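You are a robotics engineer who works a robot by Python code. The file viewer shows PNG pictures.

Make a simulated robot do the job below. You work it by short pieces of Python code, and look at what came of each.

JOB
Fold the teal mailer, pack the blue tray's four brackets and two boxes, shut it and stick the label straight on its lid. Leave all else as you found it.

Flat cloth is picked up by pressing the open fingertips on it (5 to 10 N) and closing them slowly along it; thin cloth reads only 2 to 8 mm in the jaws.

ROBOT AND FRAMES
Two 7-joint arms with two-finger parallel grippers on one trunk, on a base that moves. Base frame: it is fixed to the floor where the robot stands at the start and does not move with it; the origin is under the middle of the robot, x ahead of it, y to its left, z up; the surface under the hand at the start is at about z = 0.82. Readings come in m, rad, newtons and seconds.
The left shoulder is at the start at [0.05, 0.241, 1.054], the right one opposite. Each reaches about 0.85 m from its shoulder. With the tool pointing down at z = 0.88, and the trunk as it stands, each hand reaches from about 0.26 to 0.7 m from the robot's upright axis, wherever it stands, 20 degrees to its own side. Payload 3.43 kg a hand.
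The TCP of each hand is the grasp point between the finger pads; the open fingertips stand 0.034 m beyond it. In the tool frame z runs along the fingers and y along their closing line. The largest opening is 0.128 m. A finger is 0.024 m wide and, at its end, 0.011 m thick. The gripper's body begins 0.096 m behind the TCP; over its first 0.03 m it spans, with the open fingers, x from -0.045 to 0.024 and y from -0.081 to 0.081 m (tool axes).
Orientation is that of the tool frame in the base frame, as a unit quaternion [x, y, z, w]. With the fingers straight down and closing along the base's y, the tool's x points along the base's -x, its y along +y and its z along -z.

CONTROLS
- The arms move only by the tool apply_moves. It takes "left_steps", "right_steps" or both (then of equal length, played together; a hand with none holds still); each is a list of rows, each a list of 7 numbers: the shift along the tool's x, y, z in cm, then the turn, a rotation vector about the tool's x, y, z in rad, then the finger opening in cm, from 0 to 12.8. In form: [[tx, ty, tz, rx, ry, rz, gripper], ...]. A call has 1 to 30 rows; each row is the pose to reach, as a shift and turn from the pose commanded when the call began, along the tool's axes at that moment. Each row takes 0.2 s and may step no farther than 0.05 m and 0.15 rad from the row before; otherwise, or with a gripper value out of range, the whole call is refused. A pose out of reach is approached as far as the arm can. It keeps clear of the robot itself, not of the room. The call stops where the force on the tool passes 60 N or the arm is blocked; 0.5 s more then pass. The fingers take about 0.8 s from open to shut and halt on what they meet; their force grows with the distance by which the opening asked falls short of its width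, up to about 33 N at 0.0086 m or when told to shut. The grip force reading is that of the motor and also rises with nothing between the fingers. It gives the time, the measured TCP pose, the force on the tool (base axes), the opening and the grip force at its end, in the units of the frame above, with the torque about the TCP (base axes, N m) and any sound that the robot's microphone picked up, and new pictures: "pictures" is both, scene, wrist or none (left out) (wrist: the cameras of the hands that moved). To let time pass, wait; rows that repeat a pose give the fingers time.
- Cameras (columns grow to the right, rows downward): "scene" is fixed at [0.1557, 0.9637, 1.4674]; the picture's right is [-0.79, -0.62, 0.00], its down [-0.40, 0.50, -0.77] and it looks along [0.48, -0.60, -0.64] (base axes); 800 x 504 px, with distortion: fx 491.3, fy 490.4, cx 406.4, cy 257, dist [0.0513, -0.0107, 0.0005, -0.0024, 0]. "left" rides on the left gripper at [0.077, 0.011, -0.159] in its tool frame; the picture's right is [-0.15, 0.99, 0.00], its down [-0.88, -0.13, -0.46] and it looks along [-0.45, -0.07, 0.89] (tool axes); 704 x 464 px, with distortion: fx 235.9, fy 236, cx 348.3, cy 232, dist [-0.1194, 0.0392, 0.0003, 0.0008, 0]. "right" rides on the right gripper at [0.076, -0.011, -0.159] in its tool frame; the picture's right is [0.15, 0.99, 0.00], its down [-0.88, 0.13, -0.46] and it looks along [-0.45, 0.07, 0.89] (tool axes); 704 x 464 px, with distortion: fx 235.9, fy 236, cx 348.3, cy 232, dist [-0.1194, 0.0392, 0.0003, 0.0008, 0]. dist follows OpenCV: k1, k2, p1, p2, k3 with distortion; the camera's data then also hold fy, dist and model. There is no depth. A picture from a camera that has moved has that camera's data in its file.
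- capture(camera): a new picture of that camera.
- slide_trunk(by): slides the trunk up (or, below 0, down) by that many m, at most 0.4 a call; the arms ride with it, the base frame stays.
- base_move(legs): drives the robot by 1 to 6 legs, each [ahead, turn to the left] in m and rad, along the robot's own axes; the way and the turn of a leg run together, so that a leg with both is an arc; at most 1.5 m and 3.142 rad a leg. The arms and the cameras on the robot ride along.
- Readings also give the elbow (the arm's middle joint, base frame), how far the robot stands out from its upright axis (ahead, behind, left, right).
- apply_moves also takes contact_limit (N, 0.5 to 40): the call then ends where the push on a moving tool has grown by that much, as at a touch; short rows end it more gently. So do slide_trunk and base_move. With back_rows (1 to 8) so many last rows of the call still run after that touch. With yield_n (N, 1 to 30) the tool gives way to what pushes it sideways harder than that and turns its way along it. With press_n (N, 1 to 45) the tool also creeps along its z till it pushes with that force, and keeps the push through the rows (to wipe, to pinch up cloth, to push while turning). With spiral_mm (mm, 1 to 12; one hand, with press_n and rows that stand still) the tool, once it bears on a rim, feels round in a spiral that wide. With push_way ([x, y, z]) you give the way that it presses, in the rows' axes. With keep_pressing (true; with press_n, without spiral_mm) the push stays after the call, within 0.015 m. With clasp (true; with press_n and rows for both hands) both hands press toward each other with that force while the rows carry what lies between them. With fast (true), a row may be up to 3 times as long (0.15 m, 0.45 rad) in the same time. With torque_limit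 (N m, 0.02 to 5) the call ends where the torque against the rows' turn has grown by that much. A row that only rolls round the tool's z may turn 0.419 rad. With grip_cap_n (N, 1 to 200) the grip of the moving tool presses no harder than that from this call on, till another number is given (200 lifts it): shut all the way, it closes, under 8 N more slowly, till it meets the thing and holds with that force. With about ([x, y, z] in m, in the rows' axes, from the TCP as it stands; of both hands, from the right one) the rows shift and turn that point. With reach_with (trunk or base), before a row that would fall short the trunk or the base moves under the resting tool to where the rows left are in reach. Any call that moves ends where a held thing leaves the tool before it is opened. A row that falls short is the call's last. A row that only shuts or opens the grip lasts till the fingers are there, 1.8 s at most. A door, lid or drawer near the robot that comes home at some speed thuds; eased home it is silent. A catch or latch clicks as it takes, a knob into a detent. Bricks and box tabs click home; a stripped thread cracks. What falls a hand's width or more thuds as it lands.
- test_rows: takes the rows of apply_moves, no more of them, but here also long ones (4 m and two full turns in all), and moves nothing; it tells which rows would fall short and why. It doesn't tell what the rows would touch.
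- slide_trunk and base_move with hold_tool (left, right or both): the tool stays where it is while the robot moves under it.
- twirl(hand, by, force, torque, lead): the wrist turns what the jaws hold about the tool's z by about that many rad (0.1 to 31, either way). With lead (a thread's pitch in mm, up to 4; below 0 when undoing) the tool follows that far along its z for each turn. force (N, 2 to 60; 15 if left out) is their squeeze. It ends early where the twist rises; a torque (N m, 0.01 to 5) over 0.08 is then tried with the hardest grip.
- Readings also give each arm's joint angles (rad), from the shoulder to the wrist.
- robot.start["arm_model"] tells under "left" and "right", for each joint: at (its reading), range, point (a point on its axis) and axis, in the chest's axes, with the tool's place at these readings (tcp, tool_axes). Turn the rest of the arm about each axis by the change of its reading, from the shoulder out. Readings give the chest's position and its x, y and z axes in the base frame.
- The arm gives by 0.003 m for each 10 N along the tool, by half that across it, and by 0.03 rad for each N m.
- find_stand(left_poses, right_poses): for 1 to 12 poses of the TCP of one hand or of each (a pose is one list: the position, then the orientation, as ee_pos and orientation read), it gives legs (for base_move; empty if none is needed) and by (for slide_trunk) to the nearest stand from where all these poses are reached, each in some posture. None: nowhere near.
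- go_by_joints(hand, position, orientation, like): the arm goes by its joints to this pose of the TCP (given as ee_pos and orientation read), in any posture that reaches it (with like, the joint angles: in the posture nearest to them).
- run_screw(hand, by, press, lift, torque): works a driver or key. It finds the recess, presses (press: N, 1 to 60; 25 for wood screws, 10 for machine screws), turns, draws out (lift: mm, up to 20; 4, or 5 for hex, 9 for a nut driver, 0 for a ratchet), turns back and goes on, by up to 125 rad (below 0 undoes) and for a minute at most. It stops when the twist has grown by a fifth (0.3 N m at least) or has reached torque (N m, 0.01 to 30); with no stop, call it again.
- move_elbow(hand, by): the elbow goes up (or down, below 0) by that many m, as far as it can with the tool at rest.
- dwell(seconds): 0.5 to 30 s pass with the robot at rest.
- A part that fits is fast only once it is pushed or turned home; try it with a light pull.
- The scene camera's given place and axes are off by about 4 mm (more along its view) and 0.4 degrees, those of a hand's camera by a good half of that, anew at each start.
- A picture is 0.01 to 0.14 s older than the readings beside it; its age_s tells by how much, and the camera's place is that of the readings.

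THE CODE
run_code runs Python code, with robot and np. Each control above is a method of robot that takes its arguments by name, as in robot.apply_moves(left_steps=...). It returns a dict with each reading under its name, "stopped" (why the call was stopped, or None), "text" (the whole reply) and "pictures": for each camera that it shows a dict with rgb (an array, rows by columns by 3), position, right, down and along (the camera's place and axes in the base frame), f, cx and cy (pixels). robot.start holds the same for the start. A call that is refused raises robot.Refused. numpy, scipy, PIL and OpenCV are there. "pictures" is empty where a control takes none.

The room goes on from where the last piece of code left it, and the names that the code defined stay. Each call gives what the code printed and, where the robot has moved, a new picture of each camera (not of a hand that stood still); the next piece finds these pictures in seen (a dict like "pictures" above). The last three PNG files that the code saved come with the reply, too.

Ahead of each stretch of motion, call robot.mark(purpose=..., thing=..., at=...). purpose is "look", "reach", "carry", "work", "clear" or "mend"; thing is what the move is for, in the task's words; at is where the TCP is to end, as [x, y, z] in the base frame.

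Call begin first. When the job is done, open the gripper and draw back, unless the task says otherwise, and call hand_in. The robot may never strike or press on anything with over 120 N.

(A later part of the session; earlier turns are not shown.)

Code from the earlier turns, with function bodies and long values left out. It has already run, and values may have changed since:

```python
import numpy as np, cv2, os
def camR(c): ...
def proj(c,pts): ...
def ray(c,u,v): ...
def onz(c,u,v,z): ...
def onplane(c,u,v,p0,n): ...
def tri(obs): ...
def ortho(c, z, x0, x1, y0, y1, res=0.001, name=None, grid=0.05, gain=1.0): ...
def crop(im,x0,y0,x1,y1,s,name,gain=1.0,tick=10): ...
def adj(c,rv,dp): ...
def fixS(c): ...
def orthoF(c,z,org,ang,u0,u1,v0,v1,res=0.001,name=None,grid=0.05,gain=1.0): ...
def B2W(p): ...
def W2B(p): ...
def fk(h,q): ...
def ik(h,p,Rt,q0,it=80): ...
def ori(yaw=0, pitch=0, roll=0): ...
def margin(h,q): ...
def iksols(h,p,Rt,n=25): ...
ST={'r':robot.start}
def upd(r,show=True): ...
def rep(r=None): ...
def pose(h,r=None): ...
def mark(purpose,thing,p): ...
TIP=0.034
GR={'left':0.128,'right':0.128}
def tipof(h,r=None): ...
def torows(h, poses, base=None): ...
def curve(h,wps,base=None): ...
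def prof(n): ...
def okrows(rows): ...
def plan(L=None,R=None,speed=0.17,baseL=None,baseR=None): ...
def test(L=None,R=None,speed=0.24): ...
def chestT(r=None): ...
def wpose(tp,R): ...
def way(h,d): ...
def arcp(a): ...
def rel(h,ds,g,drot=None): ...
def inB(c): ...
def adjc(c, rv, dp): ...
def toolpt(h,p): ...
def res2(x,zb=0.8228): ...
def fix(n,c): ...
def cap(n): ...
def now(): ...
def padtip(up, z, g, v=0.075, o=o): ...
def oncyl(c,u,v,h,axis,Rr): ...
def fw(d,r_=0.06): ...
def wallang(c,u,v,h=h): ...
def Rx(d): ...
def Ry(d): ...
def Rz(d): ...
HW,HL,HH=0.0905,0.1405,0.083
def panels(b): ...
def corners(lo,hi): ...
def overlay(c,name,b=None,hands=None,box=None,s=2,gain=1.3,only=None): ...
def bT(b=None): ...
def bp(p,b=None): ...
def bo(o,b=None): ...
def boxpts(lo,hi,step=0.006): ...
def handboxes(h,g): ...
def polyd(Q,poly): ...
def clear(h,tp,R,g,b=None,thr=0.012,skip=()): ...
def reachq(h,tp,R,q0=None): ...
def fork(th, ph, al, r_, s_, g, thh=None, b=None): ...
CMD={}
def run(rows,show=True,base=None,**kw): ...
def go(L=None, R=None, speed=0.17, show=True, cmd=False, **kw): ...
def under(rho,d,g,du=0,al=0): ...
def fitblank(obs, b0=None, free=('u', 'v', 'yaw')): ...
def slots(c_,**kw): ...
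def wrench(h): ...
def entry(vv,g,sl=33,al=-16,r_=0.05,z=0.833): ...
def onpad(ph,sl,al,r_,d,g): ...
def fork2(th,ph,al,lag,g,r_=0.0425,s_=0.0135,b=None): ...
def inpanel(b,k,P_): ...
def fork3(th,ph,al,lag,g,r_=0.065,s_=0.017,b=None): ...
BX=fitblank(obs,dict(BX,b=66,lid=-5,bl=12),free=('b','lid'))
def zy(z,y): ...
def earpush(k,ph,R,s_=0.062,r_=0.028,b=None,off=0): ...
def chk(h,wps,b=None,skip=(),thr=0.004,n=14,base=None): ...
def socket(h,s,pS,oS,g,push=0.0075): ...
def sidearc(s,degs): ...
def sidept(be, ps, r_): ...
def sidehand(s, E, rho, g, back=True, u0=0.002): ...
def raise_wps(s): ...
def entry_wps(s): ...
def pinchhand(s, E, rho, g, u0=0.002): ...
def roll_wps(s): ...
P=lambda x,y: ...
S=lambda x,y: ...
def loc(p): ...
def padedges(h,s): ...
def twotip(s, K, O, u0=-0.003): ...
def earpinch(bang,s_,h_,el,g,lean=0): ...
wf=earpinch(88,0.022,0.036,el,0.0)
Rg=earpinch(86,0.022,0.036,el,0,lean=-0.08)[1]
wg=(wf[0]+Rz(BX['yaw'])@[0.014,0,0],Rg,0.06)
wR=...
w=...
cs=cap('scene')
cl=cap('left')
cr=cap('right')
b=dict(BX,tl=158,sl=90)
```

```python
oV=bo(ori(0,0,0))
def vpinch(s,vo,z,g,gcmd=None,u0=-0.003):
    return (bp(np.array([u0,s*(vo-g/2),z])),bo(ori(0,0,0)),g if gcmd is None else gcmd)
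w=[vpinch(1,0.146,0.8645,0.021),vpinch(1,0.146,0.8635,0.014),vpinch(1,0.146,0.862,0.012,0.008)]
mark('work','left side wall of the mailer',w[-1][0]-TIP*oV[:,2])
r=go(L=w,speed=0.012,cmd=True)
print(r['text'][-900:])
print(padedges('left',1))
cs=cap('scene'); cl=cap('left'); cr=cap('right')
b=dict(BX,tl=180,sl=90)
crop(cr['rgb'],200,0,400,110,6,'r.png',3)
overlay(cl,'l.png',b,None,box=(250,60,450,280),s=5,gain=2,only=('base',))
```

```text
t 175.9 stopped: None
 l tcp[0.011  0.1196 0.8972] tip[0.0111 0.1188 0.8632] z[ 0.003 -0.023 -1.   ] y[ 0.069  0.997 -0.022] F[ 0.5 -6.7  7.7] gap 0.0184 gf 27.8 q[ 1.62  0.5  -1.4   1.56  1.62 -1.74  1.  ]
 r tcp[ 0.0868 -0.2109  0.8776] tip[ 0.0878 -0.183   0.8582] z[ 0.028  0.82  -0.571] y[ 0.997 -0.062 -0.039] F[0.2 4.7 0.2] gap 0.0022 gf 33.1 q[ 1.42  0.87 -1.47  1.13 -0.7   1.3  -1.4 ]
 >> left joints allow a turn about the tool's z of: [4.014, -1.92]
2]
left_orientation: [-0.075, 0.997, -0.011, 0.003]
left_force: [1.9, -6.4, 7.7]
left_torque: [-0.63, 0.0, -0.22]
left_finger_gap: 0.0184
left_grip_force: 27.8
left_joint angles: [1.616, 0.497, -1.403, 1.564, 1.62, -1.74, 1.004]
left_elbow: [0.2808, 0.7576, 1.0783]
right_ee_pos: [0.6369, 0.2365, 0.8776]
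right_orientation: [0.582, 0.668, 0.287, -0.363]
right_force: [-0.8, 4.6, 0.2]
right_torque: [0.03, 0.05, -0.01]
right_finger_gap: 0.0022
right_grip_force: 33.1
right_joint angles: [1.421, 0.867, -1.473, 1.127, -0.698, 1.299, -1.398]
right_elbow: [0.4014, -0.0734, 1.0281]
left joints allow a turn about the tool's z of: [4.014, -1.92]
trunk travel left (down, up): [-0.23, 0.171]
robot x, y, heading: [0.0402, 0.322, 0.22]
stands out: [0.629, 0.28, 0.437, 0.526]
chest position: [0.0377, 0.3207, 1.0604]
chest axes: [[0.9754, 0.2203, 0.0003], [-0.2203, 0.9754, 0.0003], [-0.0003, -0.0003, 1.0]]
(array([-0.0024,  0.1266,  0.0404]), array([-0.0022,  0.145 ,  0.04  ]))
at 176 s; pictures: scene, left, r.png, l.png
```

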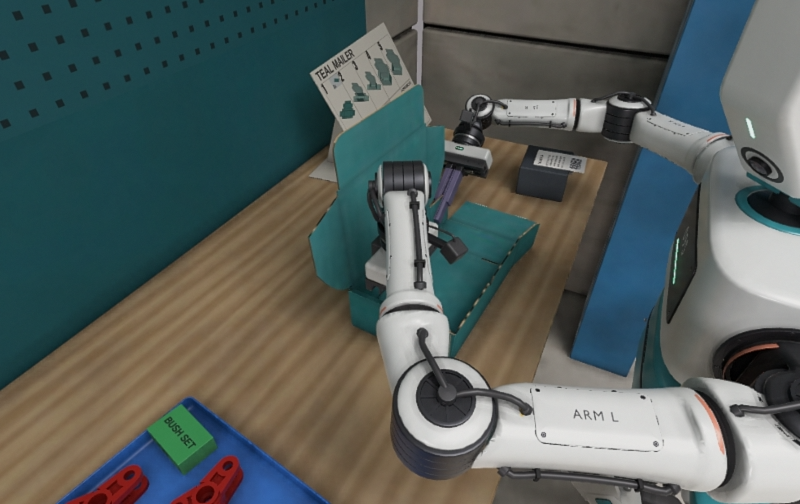

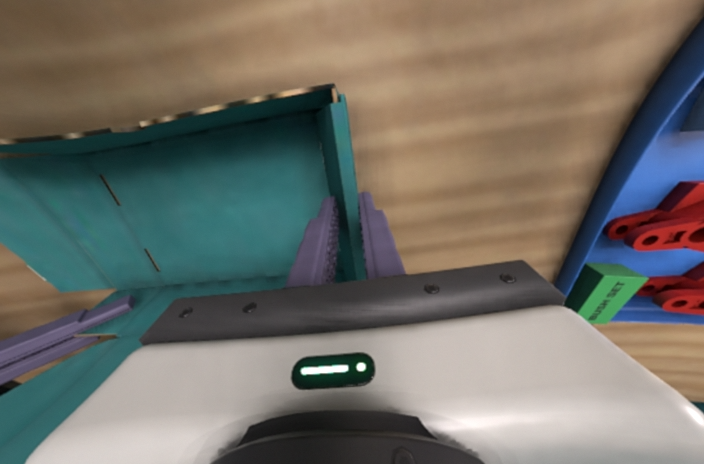

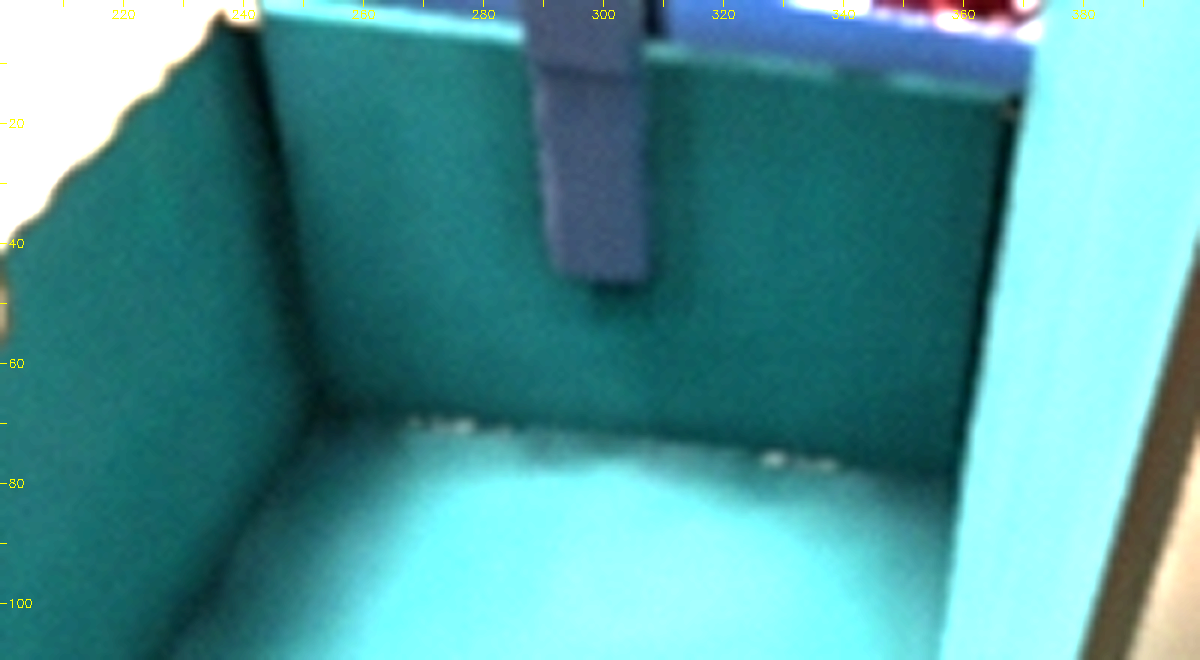

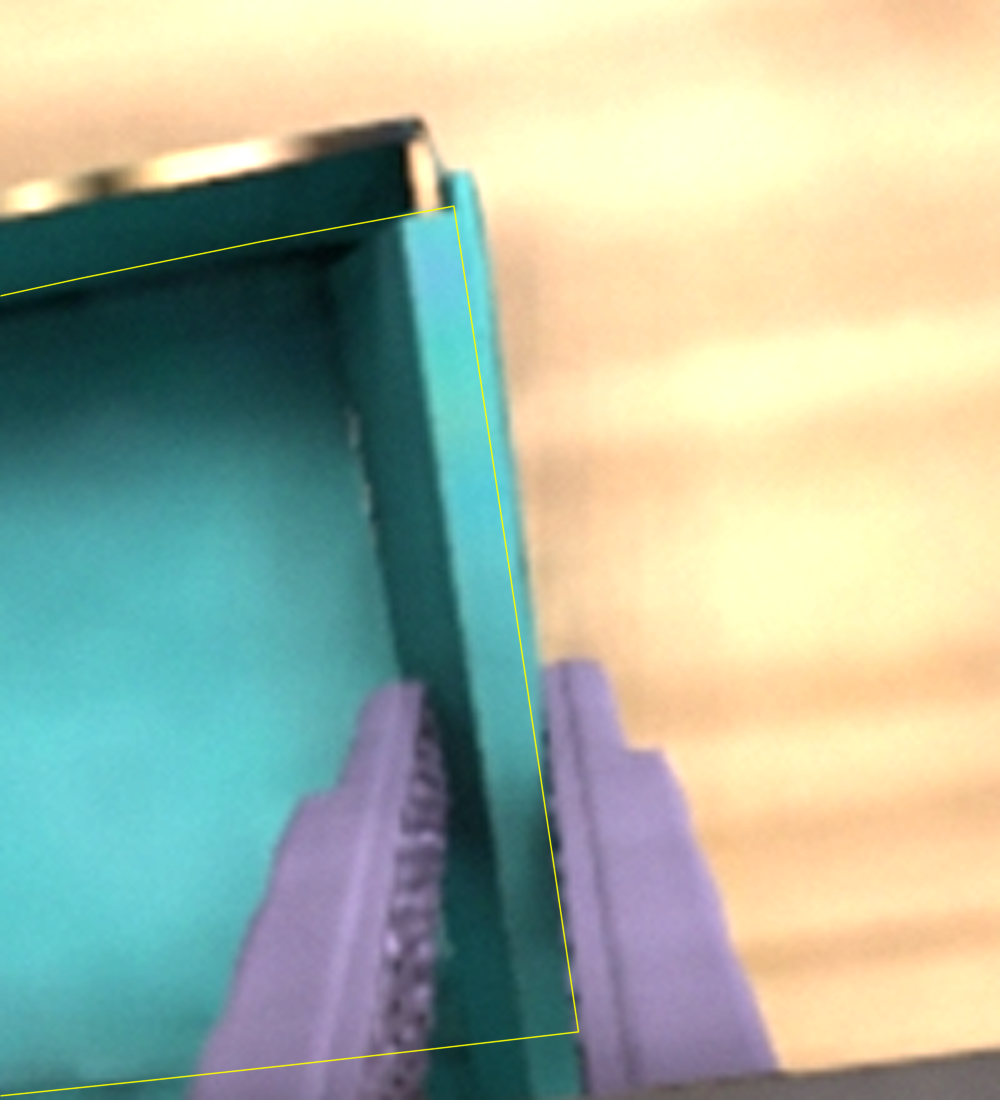

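```python
print(r['text'][:700])
obs=slots(cl,FRf=(101,175.5),FRb=(119.5,205.5),BRf=(145.5,248.5),BRb=(158.5,271))+slots(cr,FRf=(202,193),FRb=(233,196),BRf=(288,201.5),BRb=(322,205))
b=fitblank(obs)
crop(cl['rgb'],295,80,375,200,9,'l.png',2.6)
overlay(cr,'r.png',dict(b,tl=180,sl=90),None,box=(220,0,390,100),s=7,gain=3,only=('base','tl'))
```

```text
t: 175.9
left_ee_pos: [0.4909, 0.5425, 0.8972]
left_orientation: [-0.075, 0.997, -0.011, 0.003]
left_force: [1.9, -6.4, 7.7]
left_torque: [-0.63, 0.0, -0.22]
left_finger_gap: 0.0184
left_grip_force: 27.8
left_joint angles: [1.616, 0.497, -1.403, 1.564, 1.62, -1.74, 1.004]
left_elbow: [0.2808, 0.7576, 1.0783]
right_ee_pos: [0.6369, 0.2365, 0.8776]
right_orientation: [0.582, 0.668, 0.287, -0.363]
right_force: [-0.8, 4.6, 0.2]
right_torque: [0.03, 0.05, -0.01]
right_finger_gap: 0.0022
right_grip_force: 33.1
right_joint angles: [1.421, 0.867, -1.473, 1.127, -0.698, 1.299, -1.398]
right_elbow: [0.4014, -0.0734, 1.0281]
left joints allow a turn about the tool's z of: [4.014, -1.92]
trunk travel le
{'u': np.float64(0.0055), 'v': np.float64(-0.0153), 'yaw': np.float64(-4.0459)} res [-1.9  0.4 -1.1  1.  -0.9  1.1 -0.1  1.   0.2 -1.8  0.8 -1.3 -0.1 -0.7 -0.8 -0.3]
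at 176 s; pictures: l.png, r.png
```

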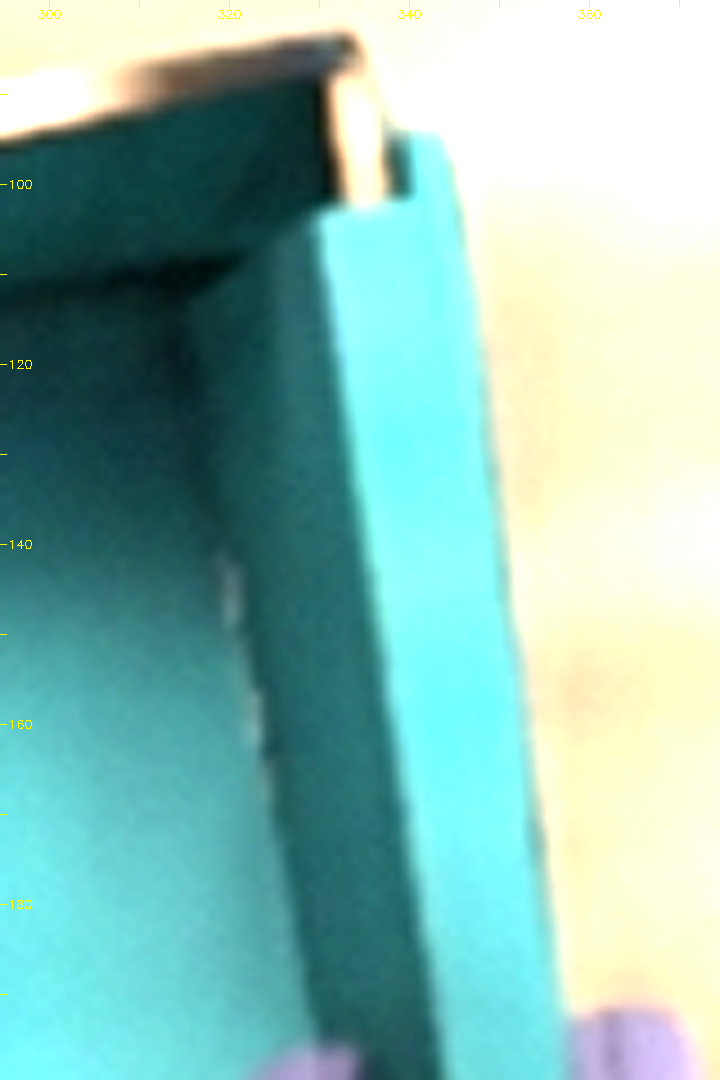

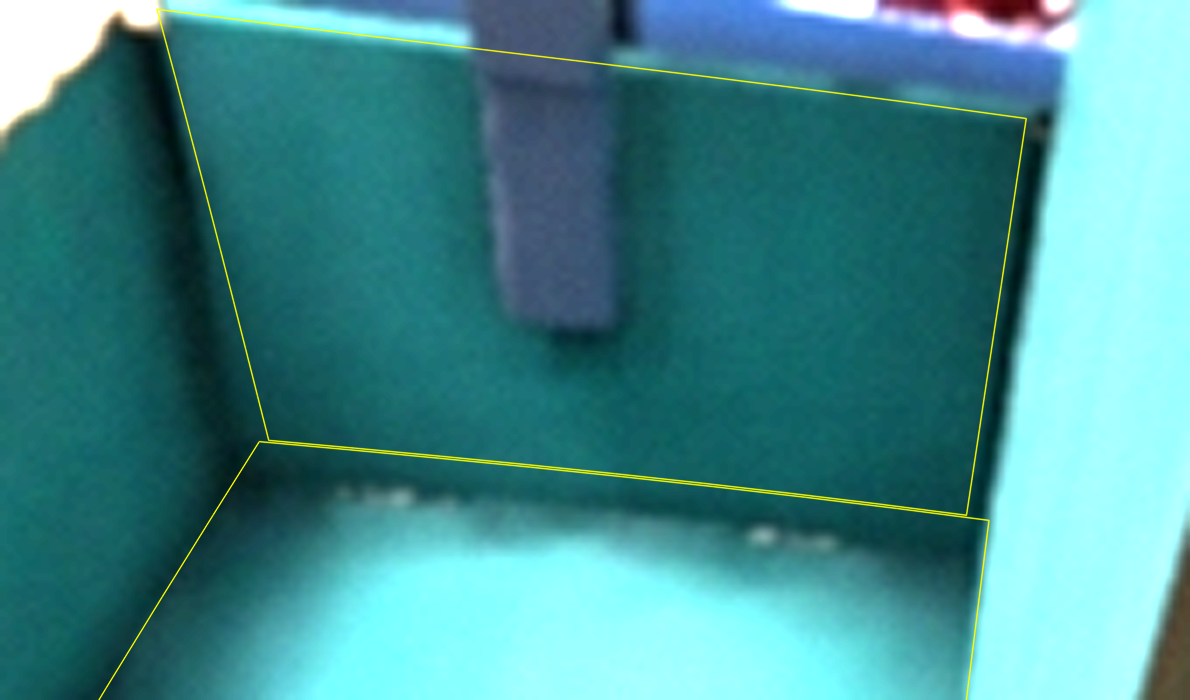

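```python
BX.update(u=0.0055,v=-0.0157,yaw=-3.8)
print(r['text'][700:]); print([k for k in r if 'sound' in k or 'mic' in k])
print('foot corner',loc(onz(cl,315.5,113,0.824)),'tab',loc(onz(cl,320,143,0.823)),loc(onz(cl,324,167,0.823)),'edge',loc(onz(cl,329.5,195,0.824)))
print('right cam tab',loc(onz(cr,277,70.7,0.823)),loc(onz(cr,329,76.5,0.823)))
print('top in',loc(onz(cl,329.7,103.5,0.908)),'top out',loc(onz(cl,344,95,0.906)),loc(onz(cl,340,95,0.906)),'ear',loc(onz(cl,331,90,0.904)),loc(onz(cl,337,90,0.904)),'fw corner',loc(onz(cl,334,84,0.906)))
print(padedges('left',1))
```

```text
ft (down, up): [-0.23, 0.171]
robot x, y, heading: [0.0402, 0.322, 0.22]
stands out: [0.629, 0.28, 0.437, 0.526]
chest position: [0.0377, 0.3207, 1.0604]
chest axes: [[0.9754, 0.2203, 0.0003], [-0.2203, 0.9754, 0.0003], [-0.0003, -0.0003, 1.0]]
[]
foot corner [-0.0848  0.1168  0.001 ] tab [-0.0578  0.1156  0.    ] [-0.0345  0.1151  0.    ] edge [-0.0052  0.1155  0.001 ]
right cam tab [-0.0484  0.1224  0.    ] [0.0394 0.1208 0.    ]
top in [-0.0865  0.1378  0.085 ] top out [-0.0899  0.1466  0.083 ] [-0.0902  0.1444  0.083 ] ear [-0.0938  0.1395  0.081 ] [-0.0933  0.143   0.081 ] fw corner [-0.0964  0.1419  0.083 ]
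(array([-0.0034,  0.1254,  0.0404]), array([-0.0033,  0.1438,  0.04  ]))
at 176 s; pictures: none, as the robot has not moved
```

```python
def inpush(s,vi,z,g,u0=-0.003):
    return (bp(np.array([u0,s*(vi+g/2),z])),bo(ori(0,0,0)),g)
GR['left']=0.016
w=[inpush(1,0.1275,0.8645,0.028),inpush(1,0.135,0.8655,0.028),inpush(1,0.141,0.8658,0.028)]
mark('work','left side wall of the mailer',w[-1][0]-TIP*oV[:,2])
r=go(L=w,speed=0.015,cmd=True)
print([l for l in r['text'].split('\n') if not l.startswith(('left_','right_','chest','robot','stands','trunk'))])
print(padedges('left',1))
cs=cap('scene'); cl=cap('left'); cr=cap('right')
crop(cl['rgb'],285,80,375,200,9,'l.png',2.6)
overlay(cr,'r.png',dict(BX,tl=180,sl=90),None,box=(220,0,390,100),s=7,gain=3,only=('base','tl'))
```

```text
t 178.5 stopped: None
 l tcp[0.0143 0.1352 0.8991] tip[0.0146 0.1347 0.8651] z[ 0.01  -0.016 -1.   ] y[ 0.067  0.998 -0.015] F[  3.  -12.2  -0.9] gap 0.0302 gf 6.0 q[ 1.62  0.53 -1.4   1.57  1.61 -1.74  0.98]
 r tcp[ 0.0849 -0.2054  0.8776] tip[ 0.0856 -0.1775  0.8583] z[ 0.019  0.822 -0.569] y[ 0.998 -0.05  -0.039] F[-2.8 13.4 -0.1] gap 0.0022 gf 33.2 q[ 1.42  0.86 -1.47  1.13 -0.7   1.3  -1.4 ]
 >> left joints allow a turn about the tool's z of: [3.84, -1.92]
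['t: 178.5', "left joints allow a turn about the tool's z of: [3.84, -1.92]"]
(array([-0.0009,  0.1356,  0.0423]), array([-0.0009,  0.1658,  0.0419]))
at 179 s; pictures: scene, right, left, l.png, r.png
```

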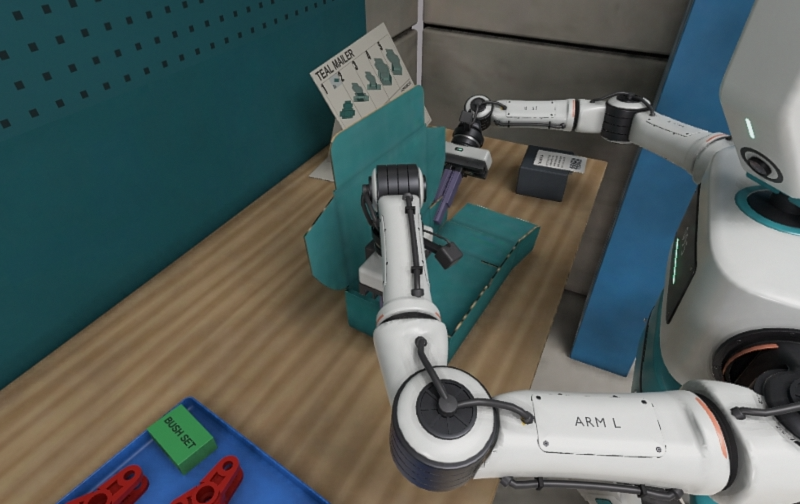

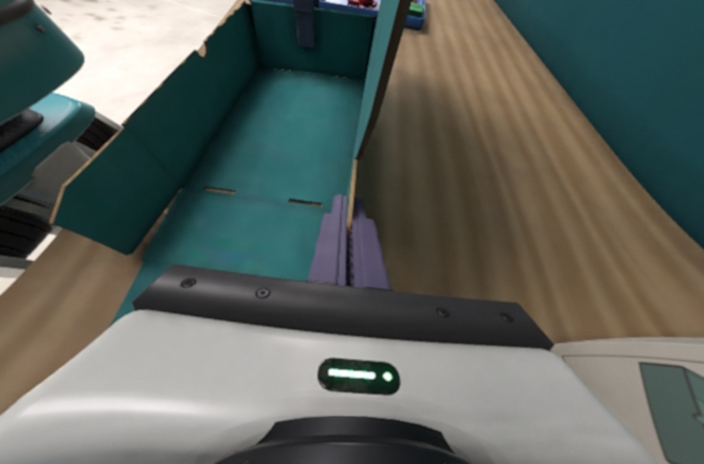

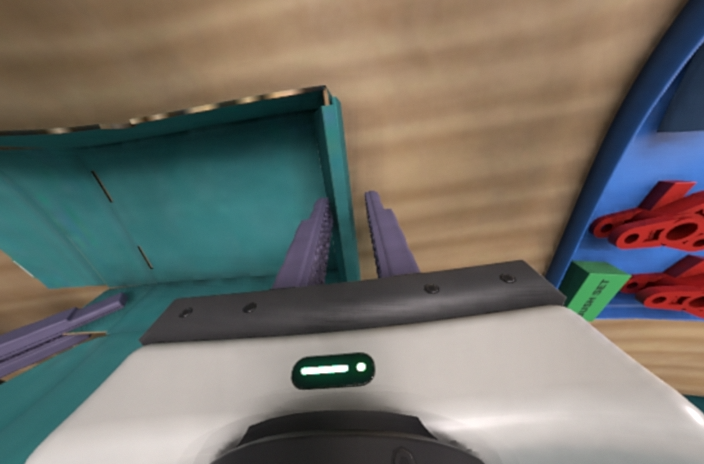

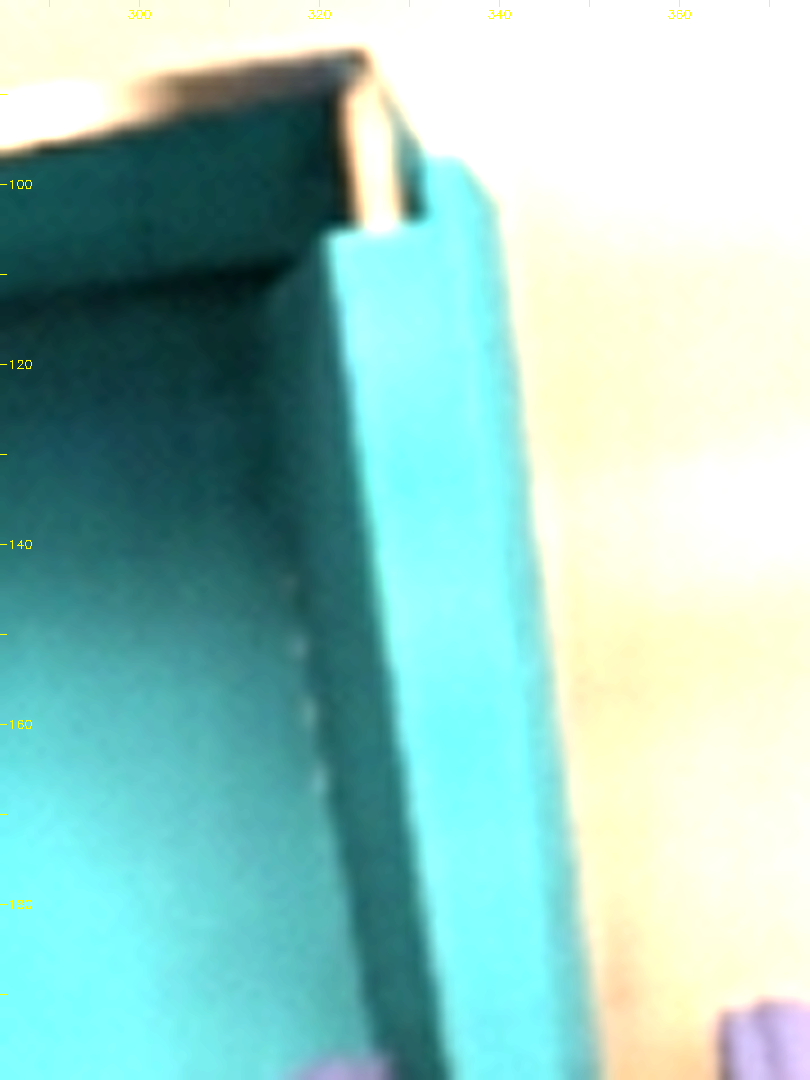

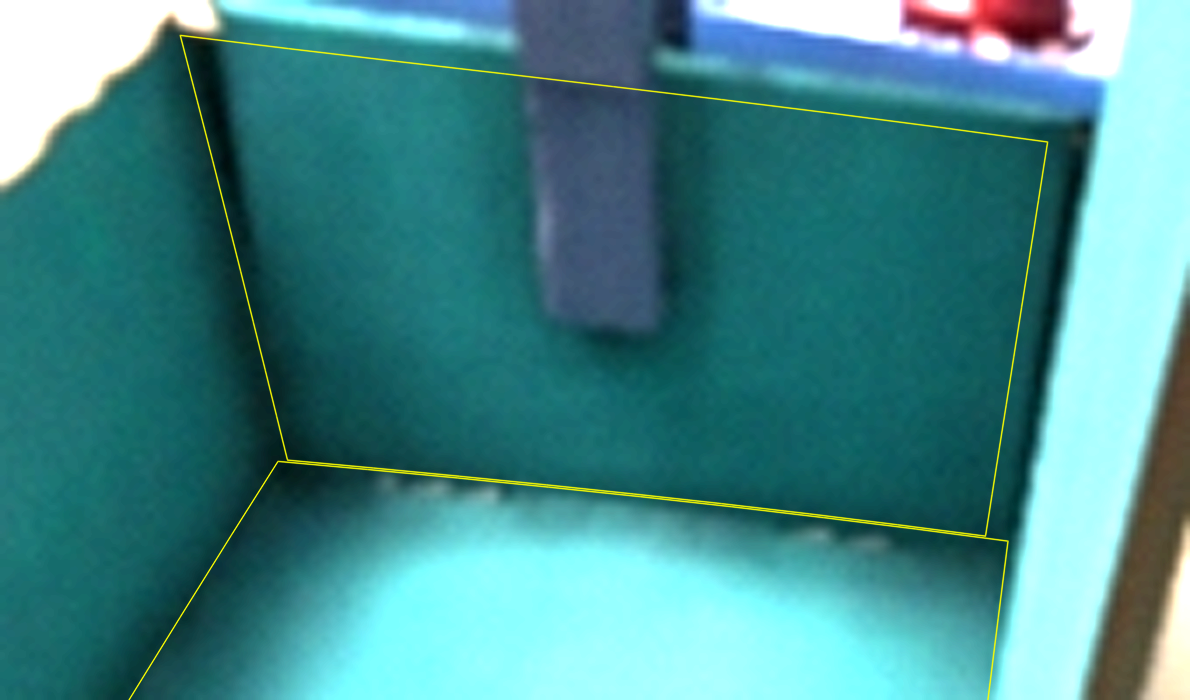

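```python
crop(cl['rgb'],70,150,190,290,8,'l.png',2.0)
crop(cr['rgb'],190,170,340,220,8,'r.png',2.5)
crop(cs['rgb'],330,270,480,380,8,'s.png',2.0)
```

```text
at 179 s; pictures: l.png, r.png, s.png
```

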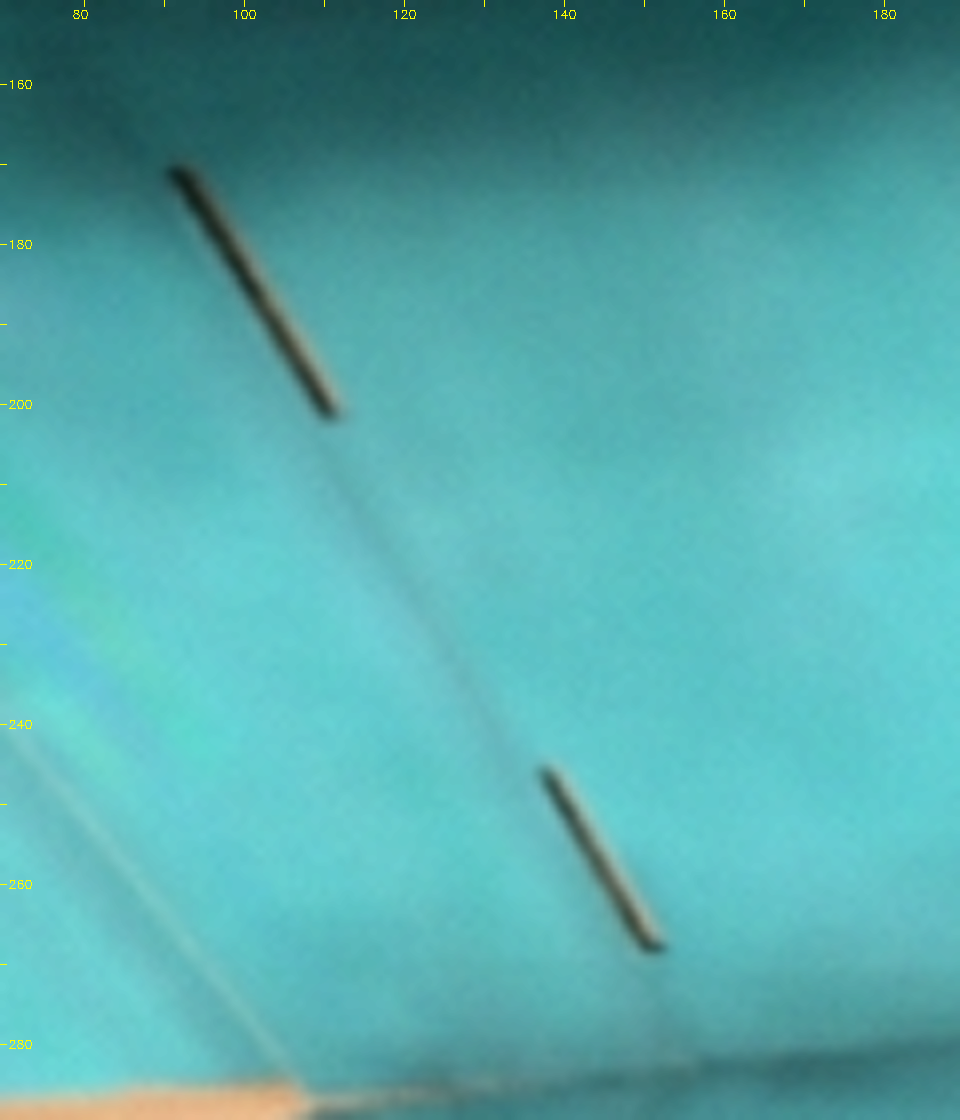

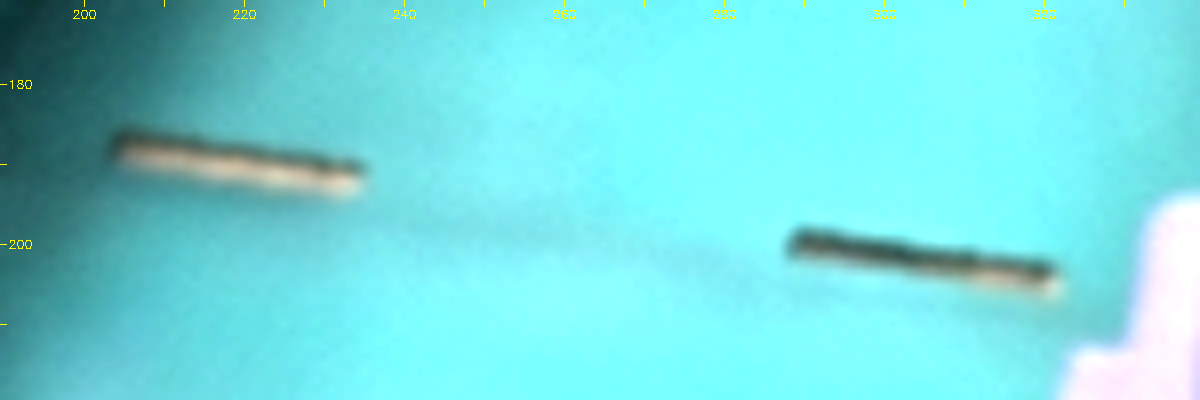

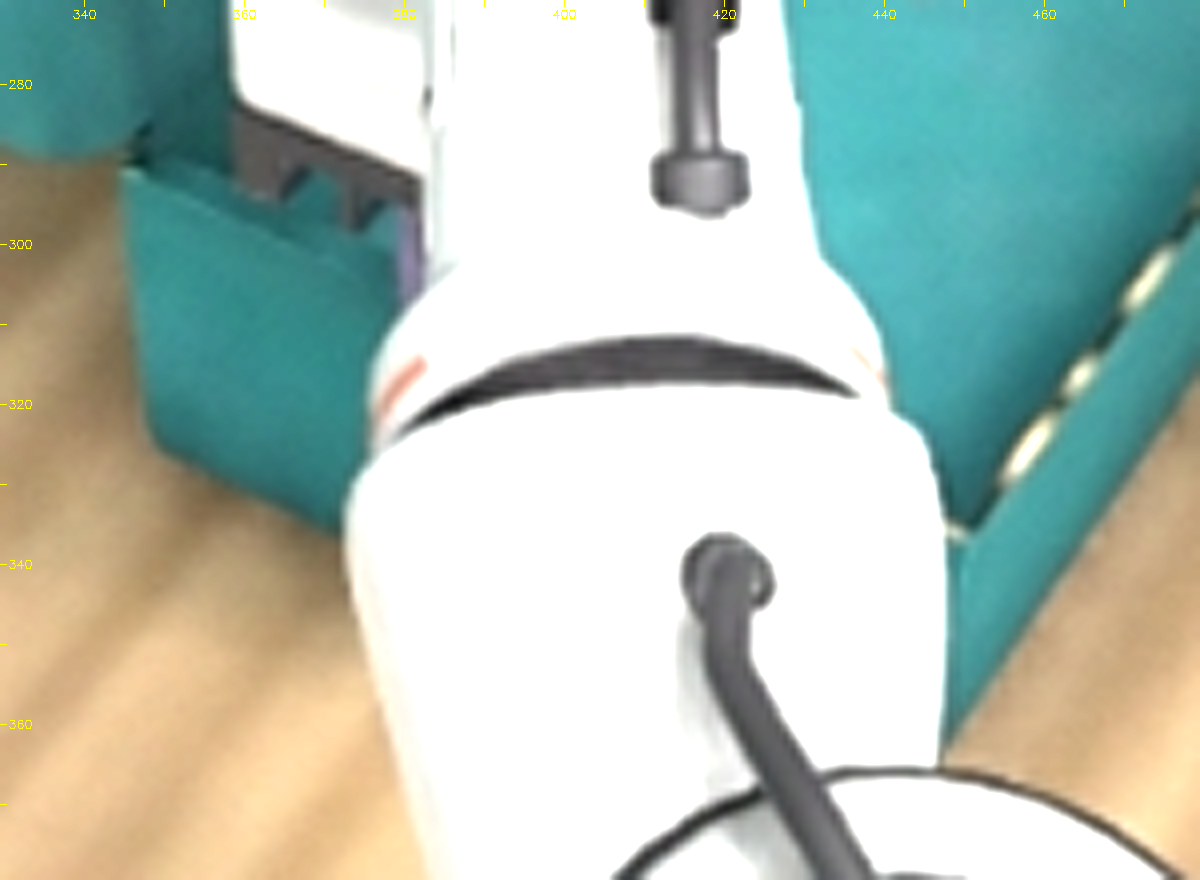

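```python
obs=slots(cl,FRf=(92,170.5),FRb=(111.3,201.8),BRf=(138,245.3),BRb=(151.5,268.3))+slots(cr,FRf=(203.7,187.7),FRb=(234.8,192),BRf=(288,200),BRb=(321.8,204.5))
obs+=[(cs,'base',(-HW-0.002,HL+0.004),(447.5,364.5)),(cs,'base',(HW+0.001,HL+0.004),(348.5,325.5))]
b=fitblank(obs); BX.update(u=b['u'],v=b['v'],yaw=b['yaw'])
print('foot corner',loc(onz(cl,313.5,114,0.824)),'tab',loc(onz(cl,317,144,0.823)),loc(onz(cl,320,166,0.823)),'edge',loc(onz(cl,326,195,0.824)))
print('right cam tab',loc(onz(cr,283,70,0.823)),loc(onz(cr,341,77,0.823)))
print('top in',loc(onz(cl,320.7,105.5,0.908)),'top out',loc(onz(cl,335.5,97.5,0.906)),loc(onz(cl,331.5,97.5,0.906)),'ear',loc(onz(cl,322.5,92,0.904)),loc(onz(cl,328,92,0.904)),'fw corner',loc(onz(cl,325,85,0.906)),'ow bottom',loc(onz(cl,339.5,102,0.821)))
print(padedges('left',1))
```

```text
{'u': np.float64(0.0056), 'v': np.float64(-0.0093), 'yaw': np.float64(-4.9367)} res [-2.1  0.2 -0.9  0.4 -0.6  0.7 -0.   0.4  0.7  1.3  0.6  1.1  0.5  0.3 -0.3  0.3 -3.6  7.5  0.9  1.5]
foot corner [-0.0825  0.1186  0.001 ] tab [-0.0556  0.117   0.    ] [-0.0344  0.1162  0.    ] edge [-0.0041  0.1173  0.001 ]
right cam tab [-0.0485  0.1269  0.    ] [0.051  0.1266 0.    ]
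top in [-0.0856  0.136   0.085 ] top out [-0.0887  0.145   0.083 ] [-0.089   0.1427  0.083 ] ear [-0.0928  0.1378  0.081 ] [-0.0923  0.141   0.081 ] fw corner [-0.096  0.14   0.083] ow bottom [-0.0894  0.1434 -0.002 ]
(array([-0.0031,  0.1291,  0.0423]), array([-0.0037,  0.1593,  0.0419]))
at 179 s; pictures: none, as the robot has not moved
```

```python
acc=np.mean([cap('right')['rgb'].astype(float) for i in range(6)],0)
im=np.clip(255*(acc/255*2.2)**0.8,0,255).astype(np.uint8)
crop(im,235,0,385,90,9,'r.png',1.0)
accl=np.mean([cap('left')['rgb'].astype(float) for i in range(6)],0)
im=np.clip(255*(accl/255*1.6)**0.8,0,255).astype(np.uint8)
crop(im,290,80,400,295,6,'l.png',1.0)
for h_ in (0,0.003,0.084,0.087,0.09):
    print(h_,np.round(proj(cr,np.array([bp([-0.088,0.135 if h_>0.01 else 0.12,0.823+h_]),bp([0.088,0.135 if h_>0.01 else 0.12,0.823+h_])])),1).tolist())
print('fw top corner',proj(cr,bp([-0.096,0.14,0.906])),'floor corners',proj(cr,np.array([bp([-0.0905,0.12,0.823]),bp([0.0905,0.12,0.823])])))
print(ST['r']['t'], robot.capture(camera='scene')['t'])
```

```text
0 [[259.2, 69.7], [362.5, 82.0]]
0.003 [[258.8, 67.9], [362.7, 80.3]]
0.084 [[248.6, 2.8], [370.9, 18.9]]
0.087 [[248.0, -0.1], [371.2, 16.3]]
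0.09 [[247.3, -3.1], [371.6, 13.6]]
fw top corner [[244.5462   1.7442]] floor corners [[257.7449  69.5524]
 [363.9687  82.2639]]
Traceback (most recent call last):
  File "code95", line 11, in <module>
    print(ST['r']['t'], robot.capture(camera='scene')['t'])
                        ~~~~~~~~~~~~~~~~~~~~~~~~~~~~~^^^^^
KeyError: 't'
at 179 s; pictures: r.png, l.png
```

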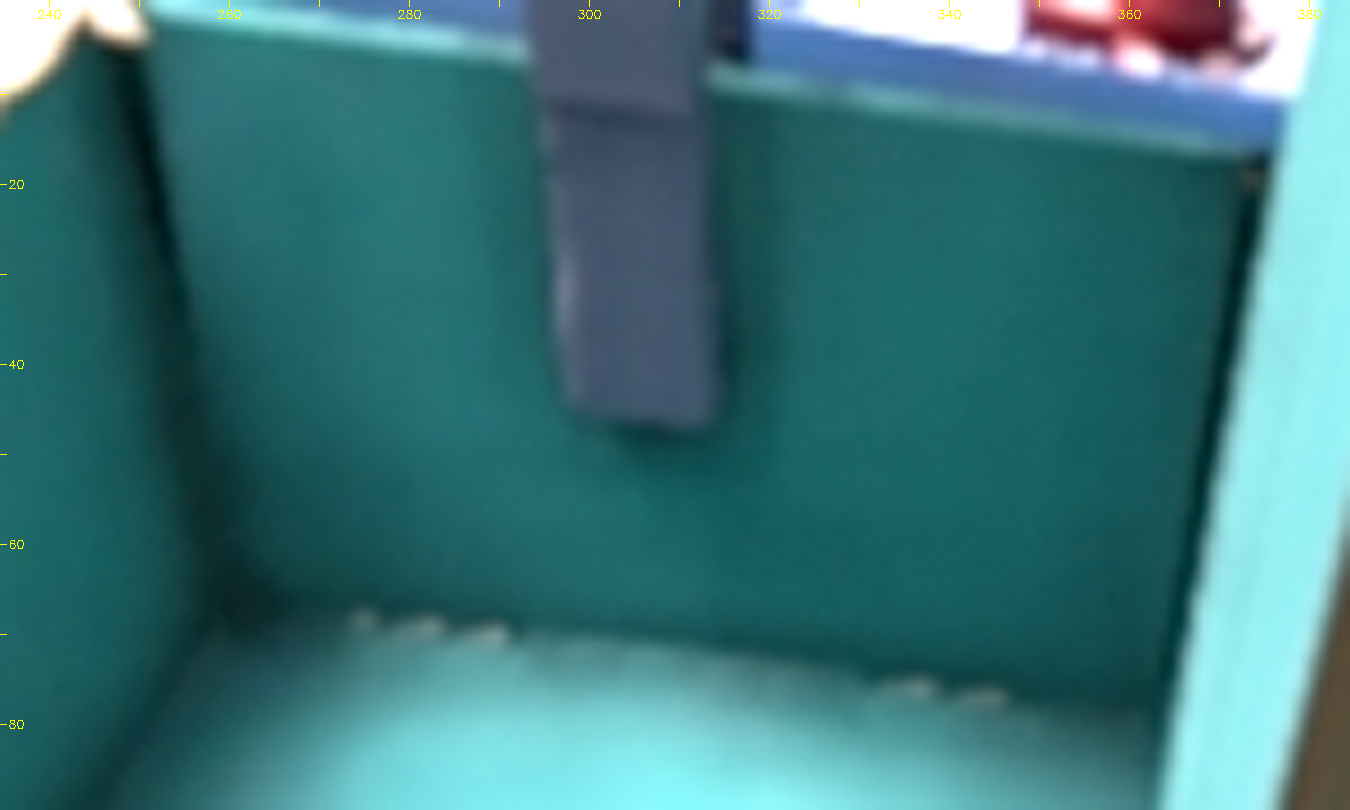

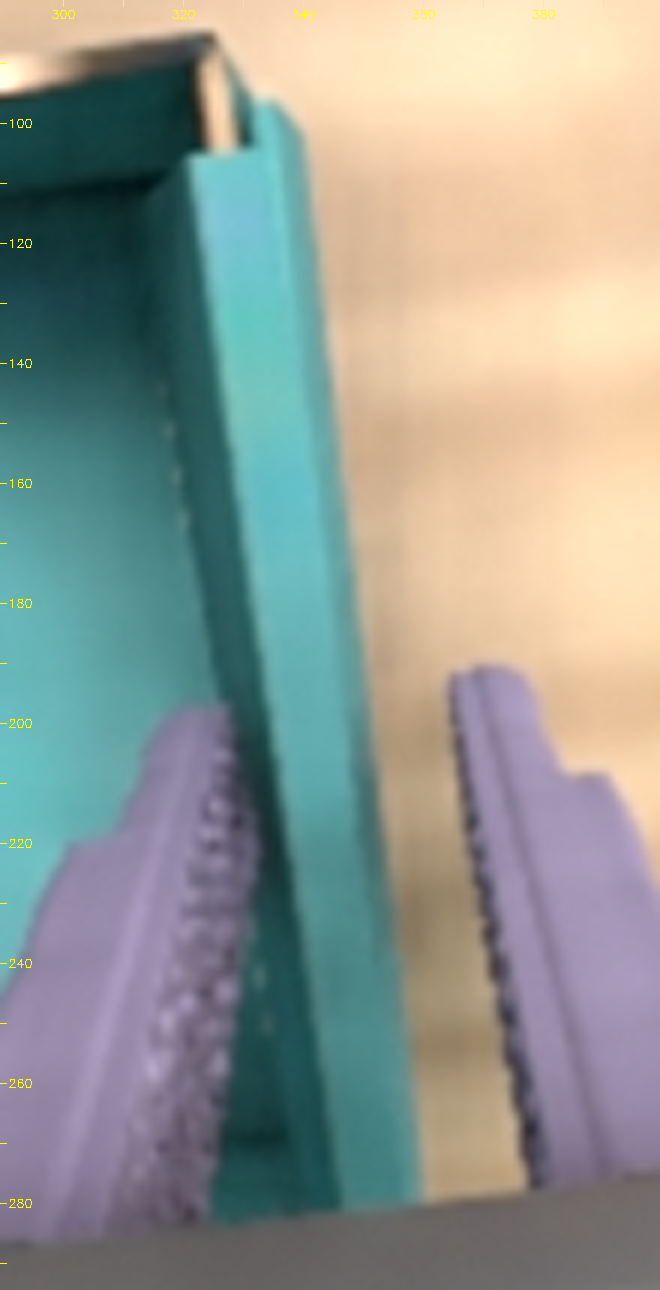

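```python
def snd(r): print([l for l in r['text'].split('\n') if not l.startswith(('left_','right_','chest','robot','stands','trunk','left joints','right joints'))])
dv=Rz(BX['yaw'])@[0,1,0]
ct=lambda h:(CMD[h][0]+TIP*CMD[h][1][:,2],CMD[h][1])
tl_,Rl_=ct('left'); tr_,Rr_=ct('right')
mark('work','left side wall of the mailer',tl_+0.009*dv-TIP*Rl_[:,2])
r=go(L=[(tl_+0.009*dv,Rl_,0.028)],R=[(tr_-0.005*dv,Rr_,0.0)],speed=0.008,cmd=True)
snd(r)
cs=cap('scene'); cl=cap('left'); cr=cap('right')
crop(cl['rgb'],285,80,375,200,9,'l.png',2.6)
crop(cr['rgb'],235,0,395,90,8,'r.png',3)
```

```text
t 180.4 stopped: None
 l tcp[0.0153 0.1395 0.8999] tip[0.0158 0.1383 0.8659] z[ 0.015 -0.035 -0.999] y[ 0.08   0.996 -0.033] F[  4.2 -23.4   1.1] gap 0.0319 gf 10.8 q[ 1.61  0.55 -1.39  1.58  1.61 -1.74  0.96]
 r tcp[ 0.0838 -0.2058  0.8769] tip[ 0.0841 -0.1777  0.8577] z[ 0.008  0.826 -0.564] y[ 0.998 -0.041 -0.045] F[-4.2 22.1  0.1] gap 0.0022 gf 33.2 q[ 1.42  0.86 -1.47  1.12 -0.69  1.31 -1.41]
 >> left joints allow a turn about the tool's z of: [3.84, -1.92] | right joints allow a turn about the tool's z of: [4.712, -1.745]
['t: 180.4']
at 180 s; pictures: scene, left, l.png, r.png
```

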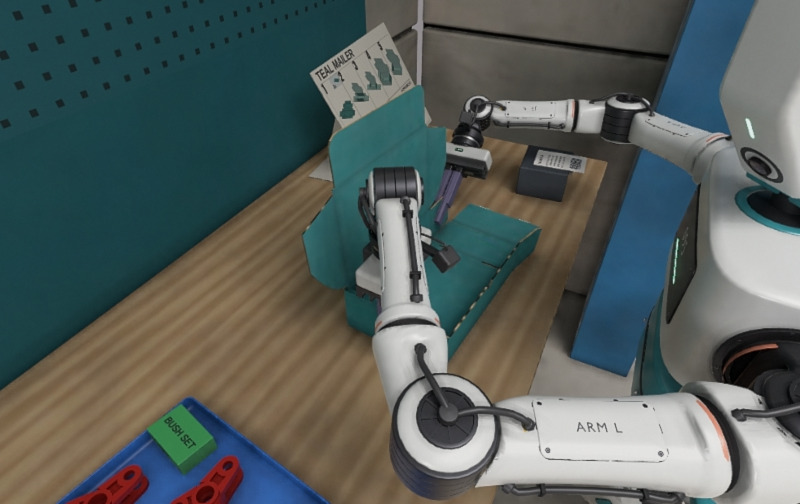

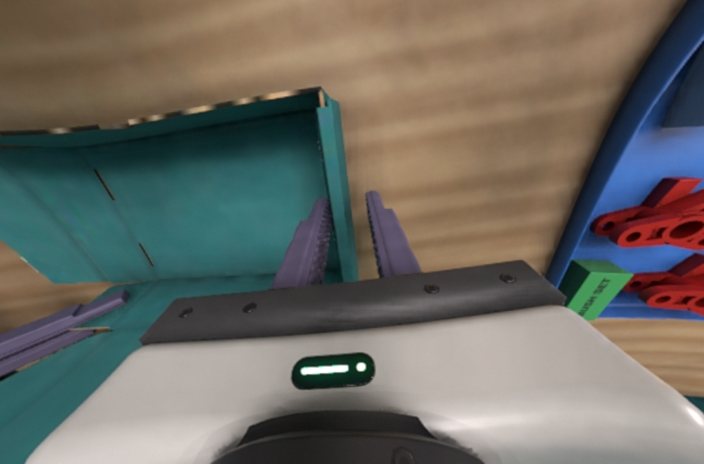

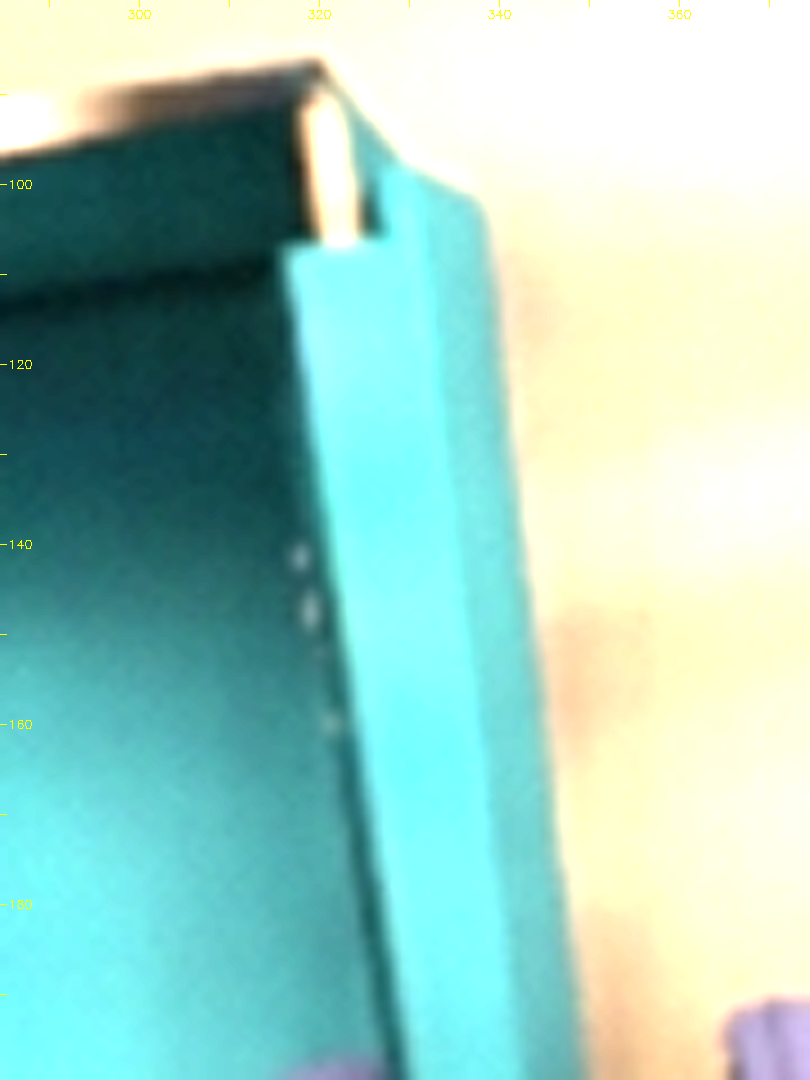

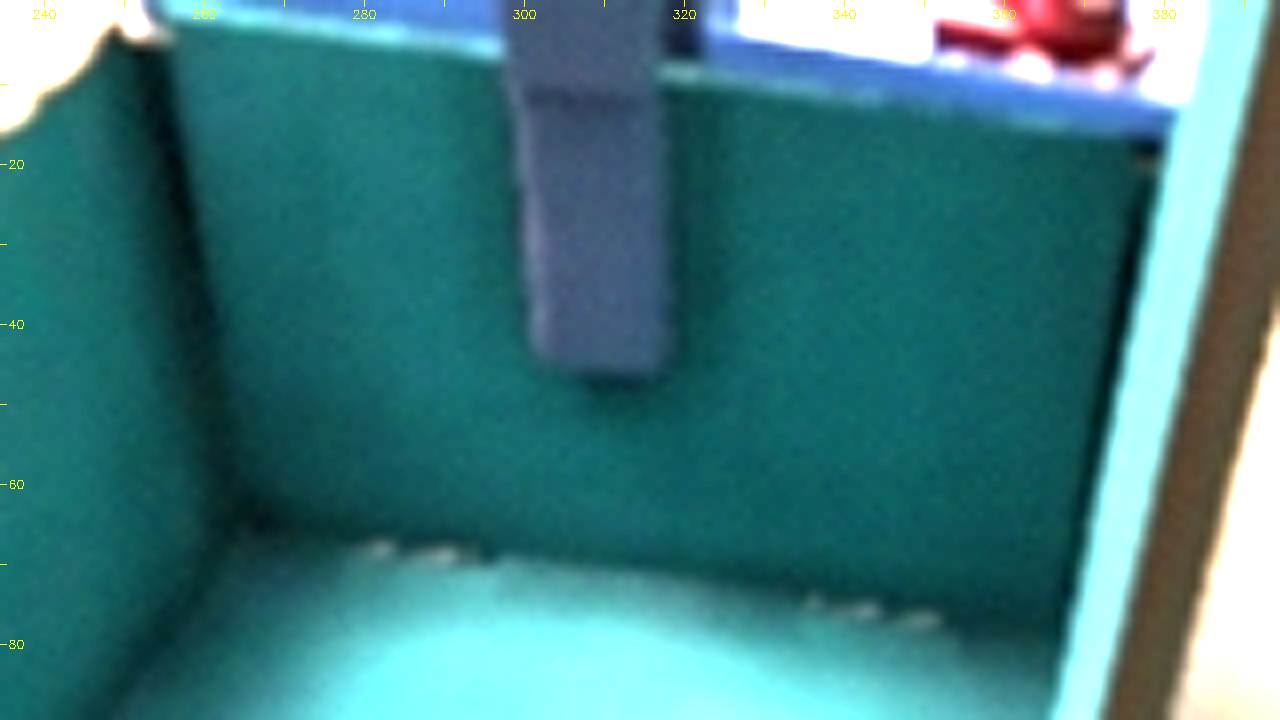

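```python
BX.update(u=0.0055,v=-0.0150,yaw=-4.0)
def inpush(s,vi,z,g,rho=0,u0=-0.003):
    R=ori(0,0,-s*rho); yo=s*R[:,1]
    return (bp(np.array([u0,s*vi,z])+yo*g/2),bo(R),g)
w=[inpush(1,0.126,0.8655,0.032,-1),inpush(1,0.117,0.850,0.040,-5),inpush(1,0.112,0.8325,0.046,-7),inpush(1,0.119,0.8345,0.046,-7)]
chk('left',w,BX,skip=('tl','stl','fl','bl'),thr=0.006,n=8)
mark('work','left side wall of the mailer',w[-1][0]-TIP*w[-1][1][:,2])
r=go(L=w,R=[(tr_,Rr_,0.0),(tr_+[0,0,1e-4],Rr_,0.0)],speed=0.04,cmd=True)
snd(r)
print(padedges('left',1))
cs=cap('scene'); cl=cap('left'); cr=cap('right')
crop(cl['rgb'],285,70,405,200,8,'l.png',2.6)
crop(cr['rgb'],225,0,385,90,8,'r.png',3)
```

```text
0.75 [0.012 0.12  0.842] ik 0.0002 [('fin+1', 'sl', 6)]
0.88 [0.012 0.12  0.835] ik 0.0001 [('fin+1', 'sl', 5)]
t 184.1 stopped: None
 l tcp[0.0116 0.1241 0.871 ] tip[0.0118 0.1283 0.8373] z[ 0.008  0.124 -0.992] y[0.065 0.99  0.124] F[ 0.9 -1.  -1.2] gap 0.0462 gf 0.5 q[ 1.6   0.42 -1.47  1.54  1.53 -1.79  1.04]
 r tcp[ 0.0874 -0.2118  0.8775] tip[ 0.0883 -0.1839  0.8582] z[ 0.026  0.822 -0.569] y[ 0.997 -0.06  -0.041] F[-0.3  2.   1.3] gap 0.0022 gf 33.0 q[ 1.42  0.87 -1.47  1.12 -0.7   1.3  -1.4 ]
 >> left joints allow a turn about the tool's z of: [4.014, -1.92] | right joints allow a turn about the tool's z of: [4.712, -1.745]
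['t: 184.1']
(array([-0.0036,  0.1205,  0.0114]), array([-0.0038,  0.1663,  0.0171]))
at 184 s; pictures: scene, right, left, l.png, r.png
```

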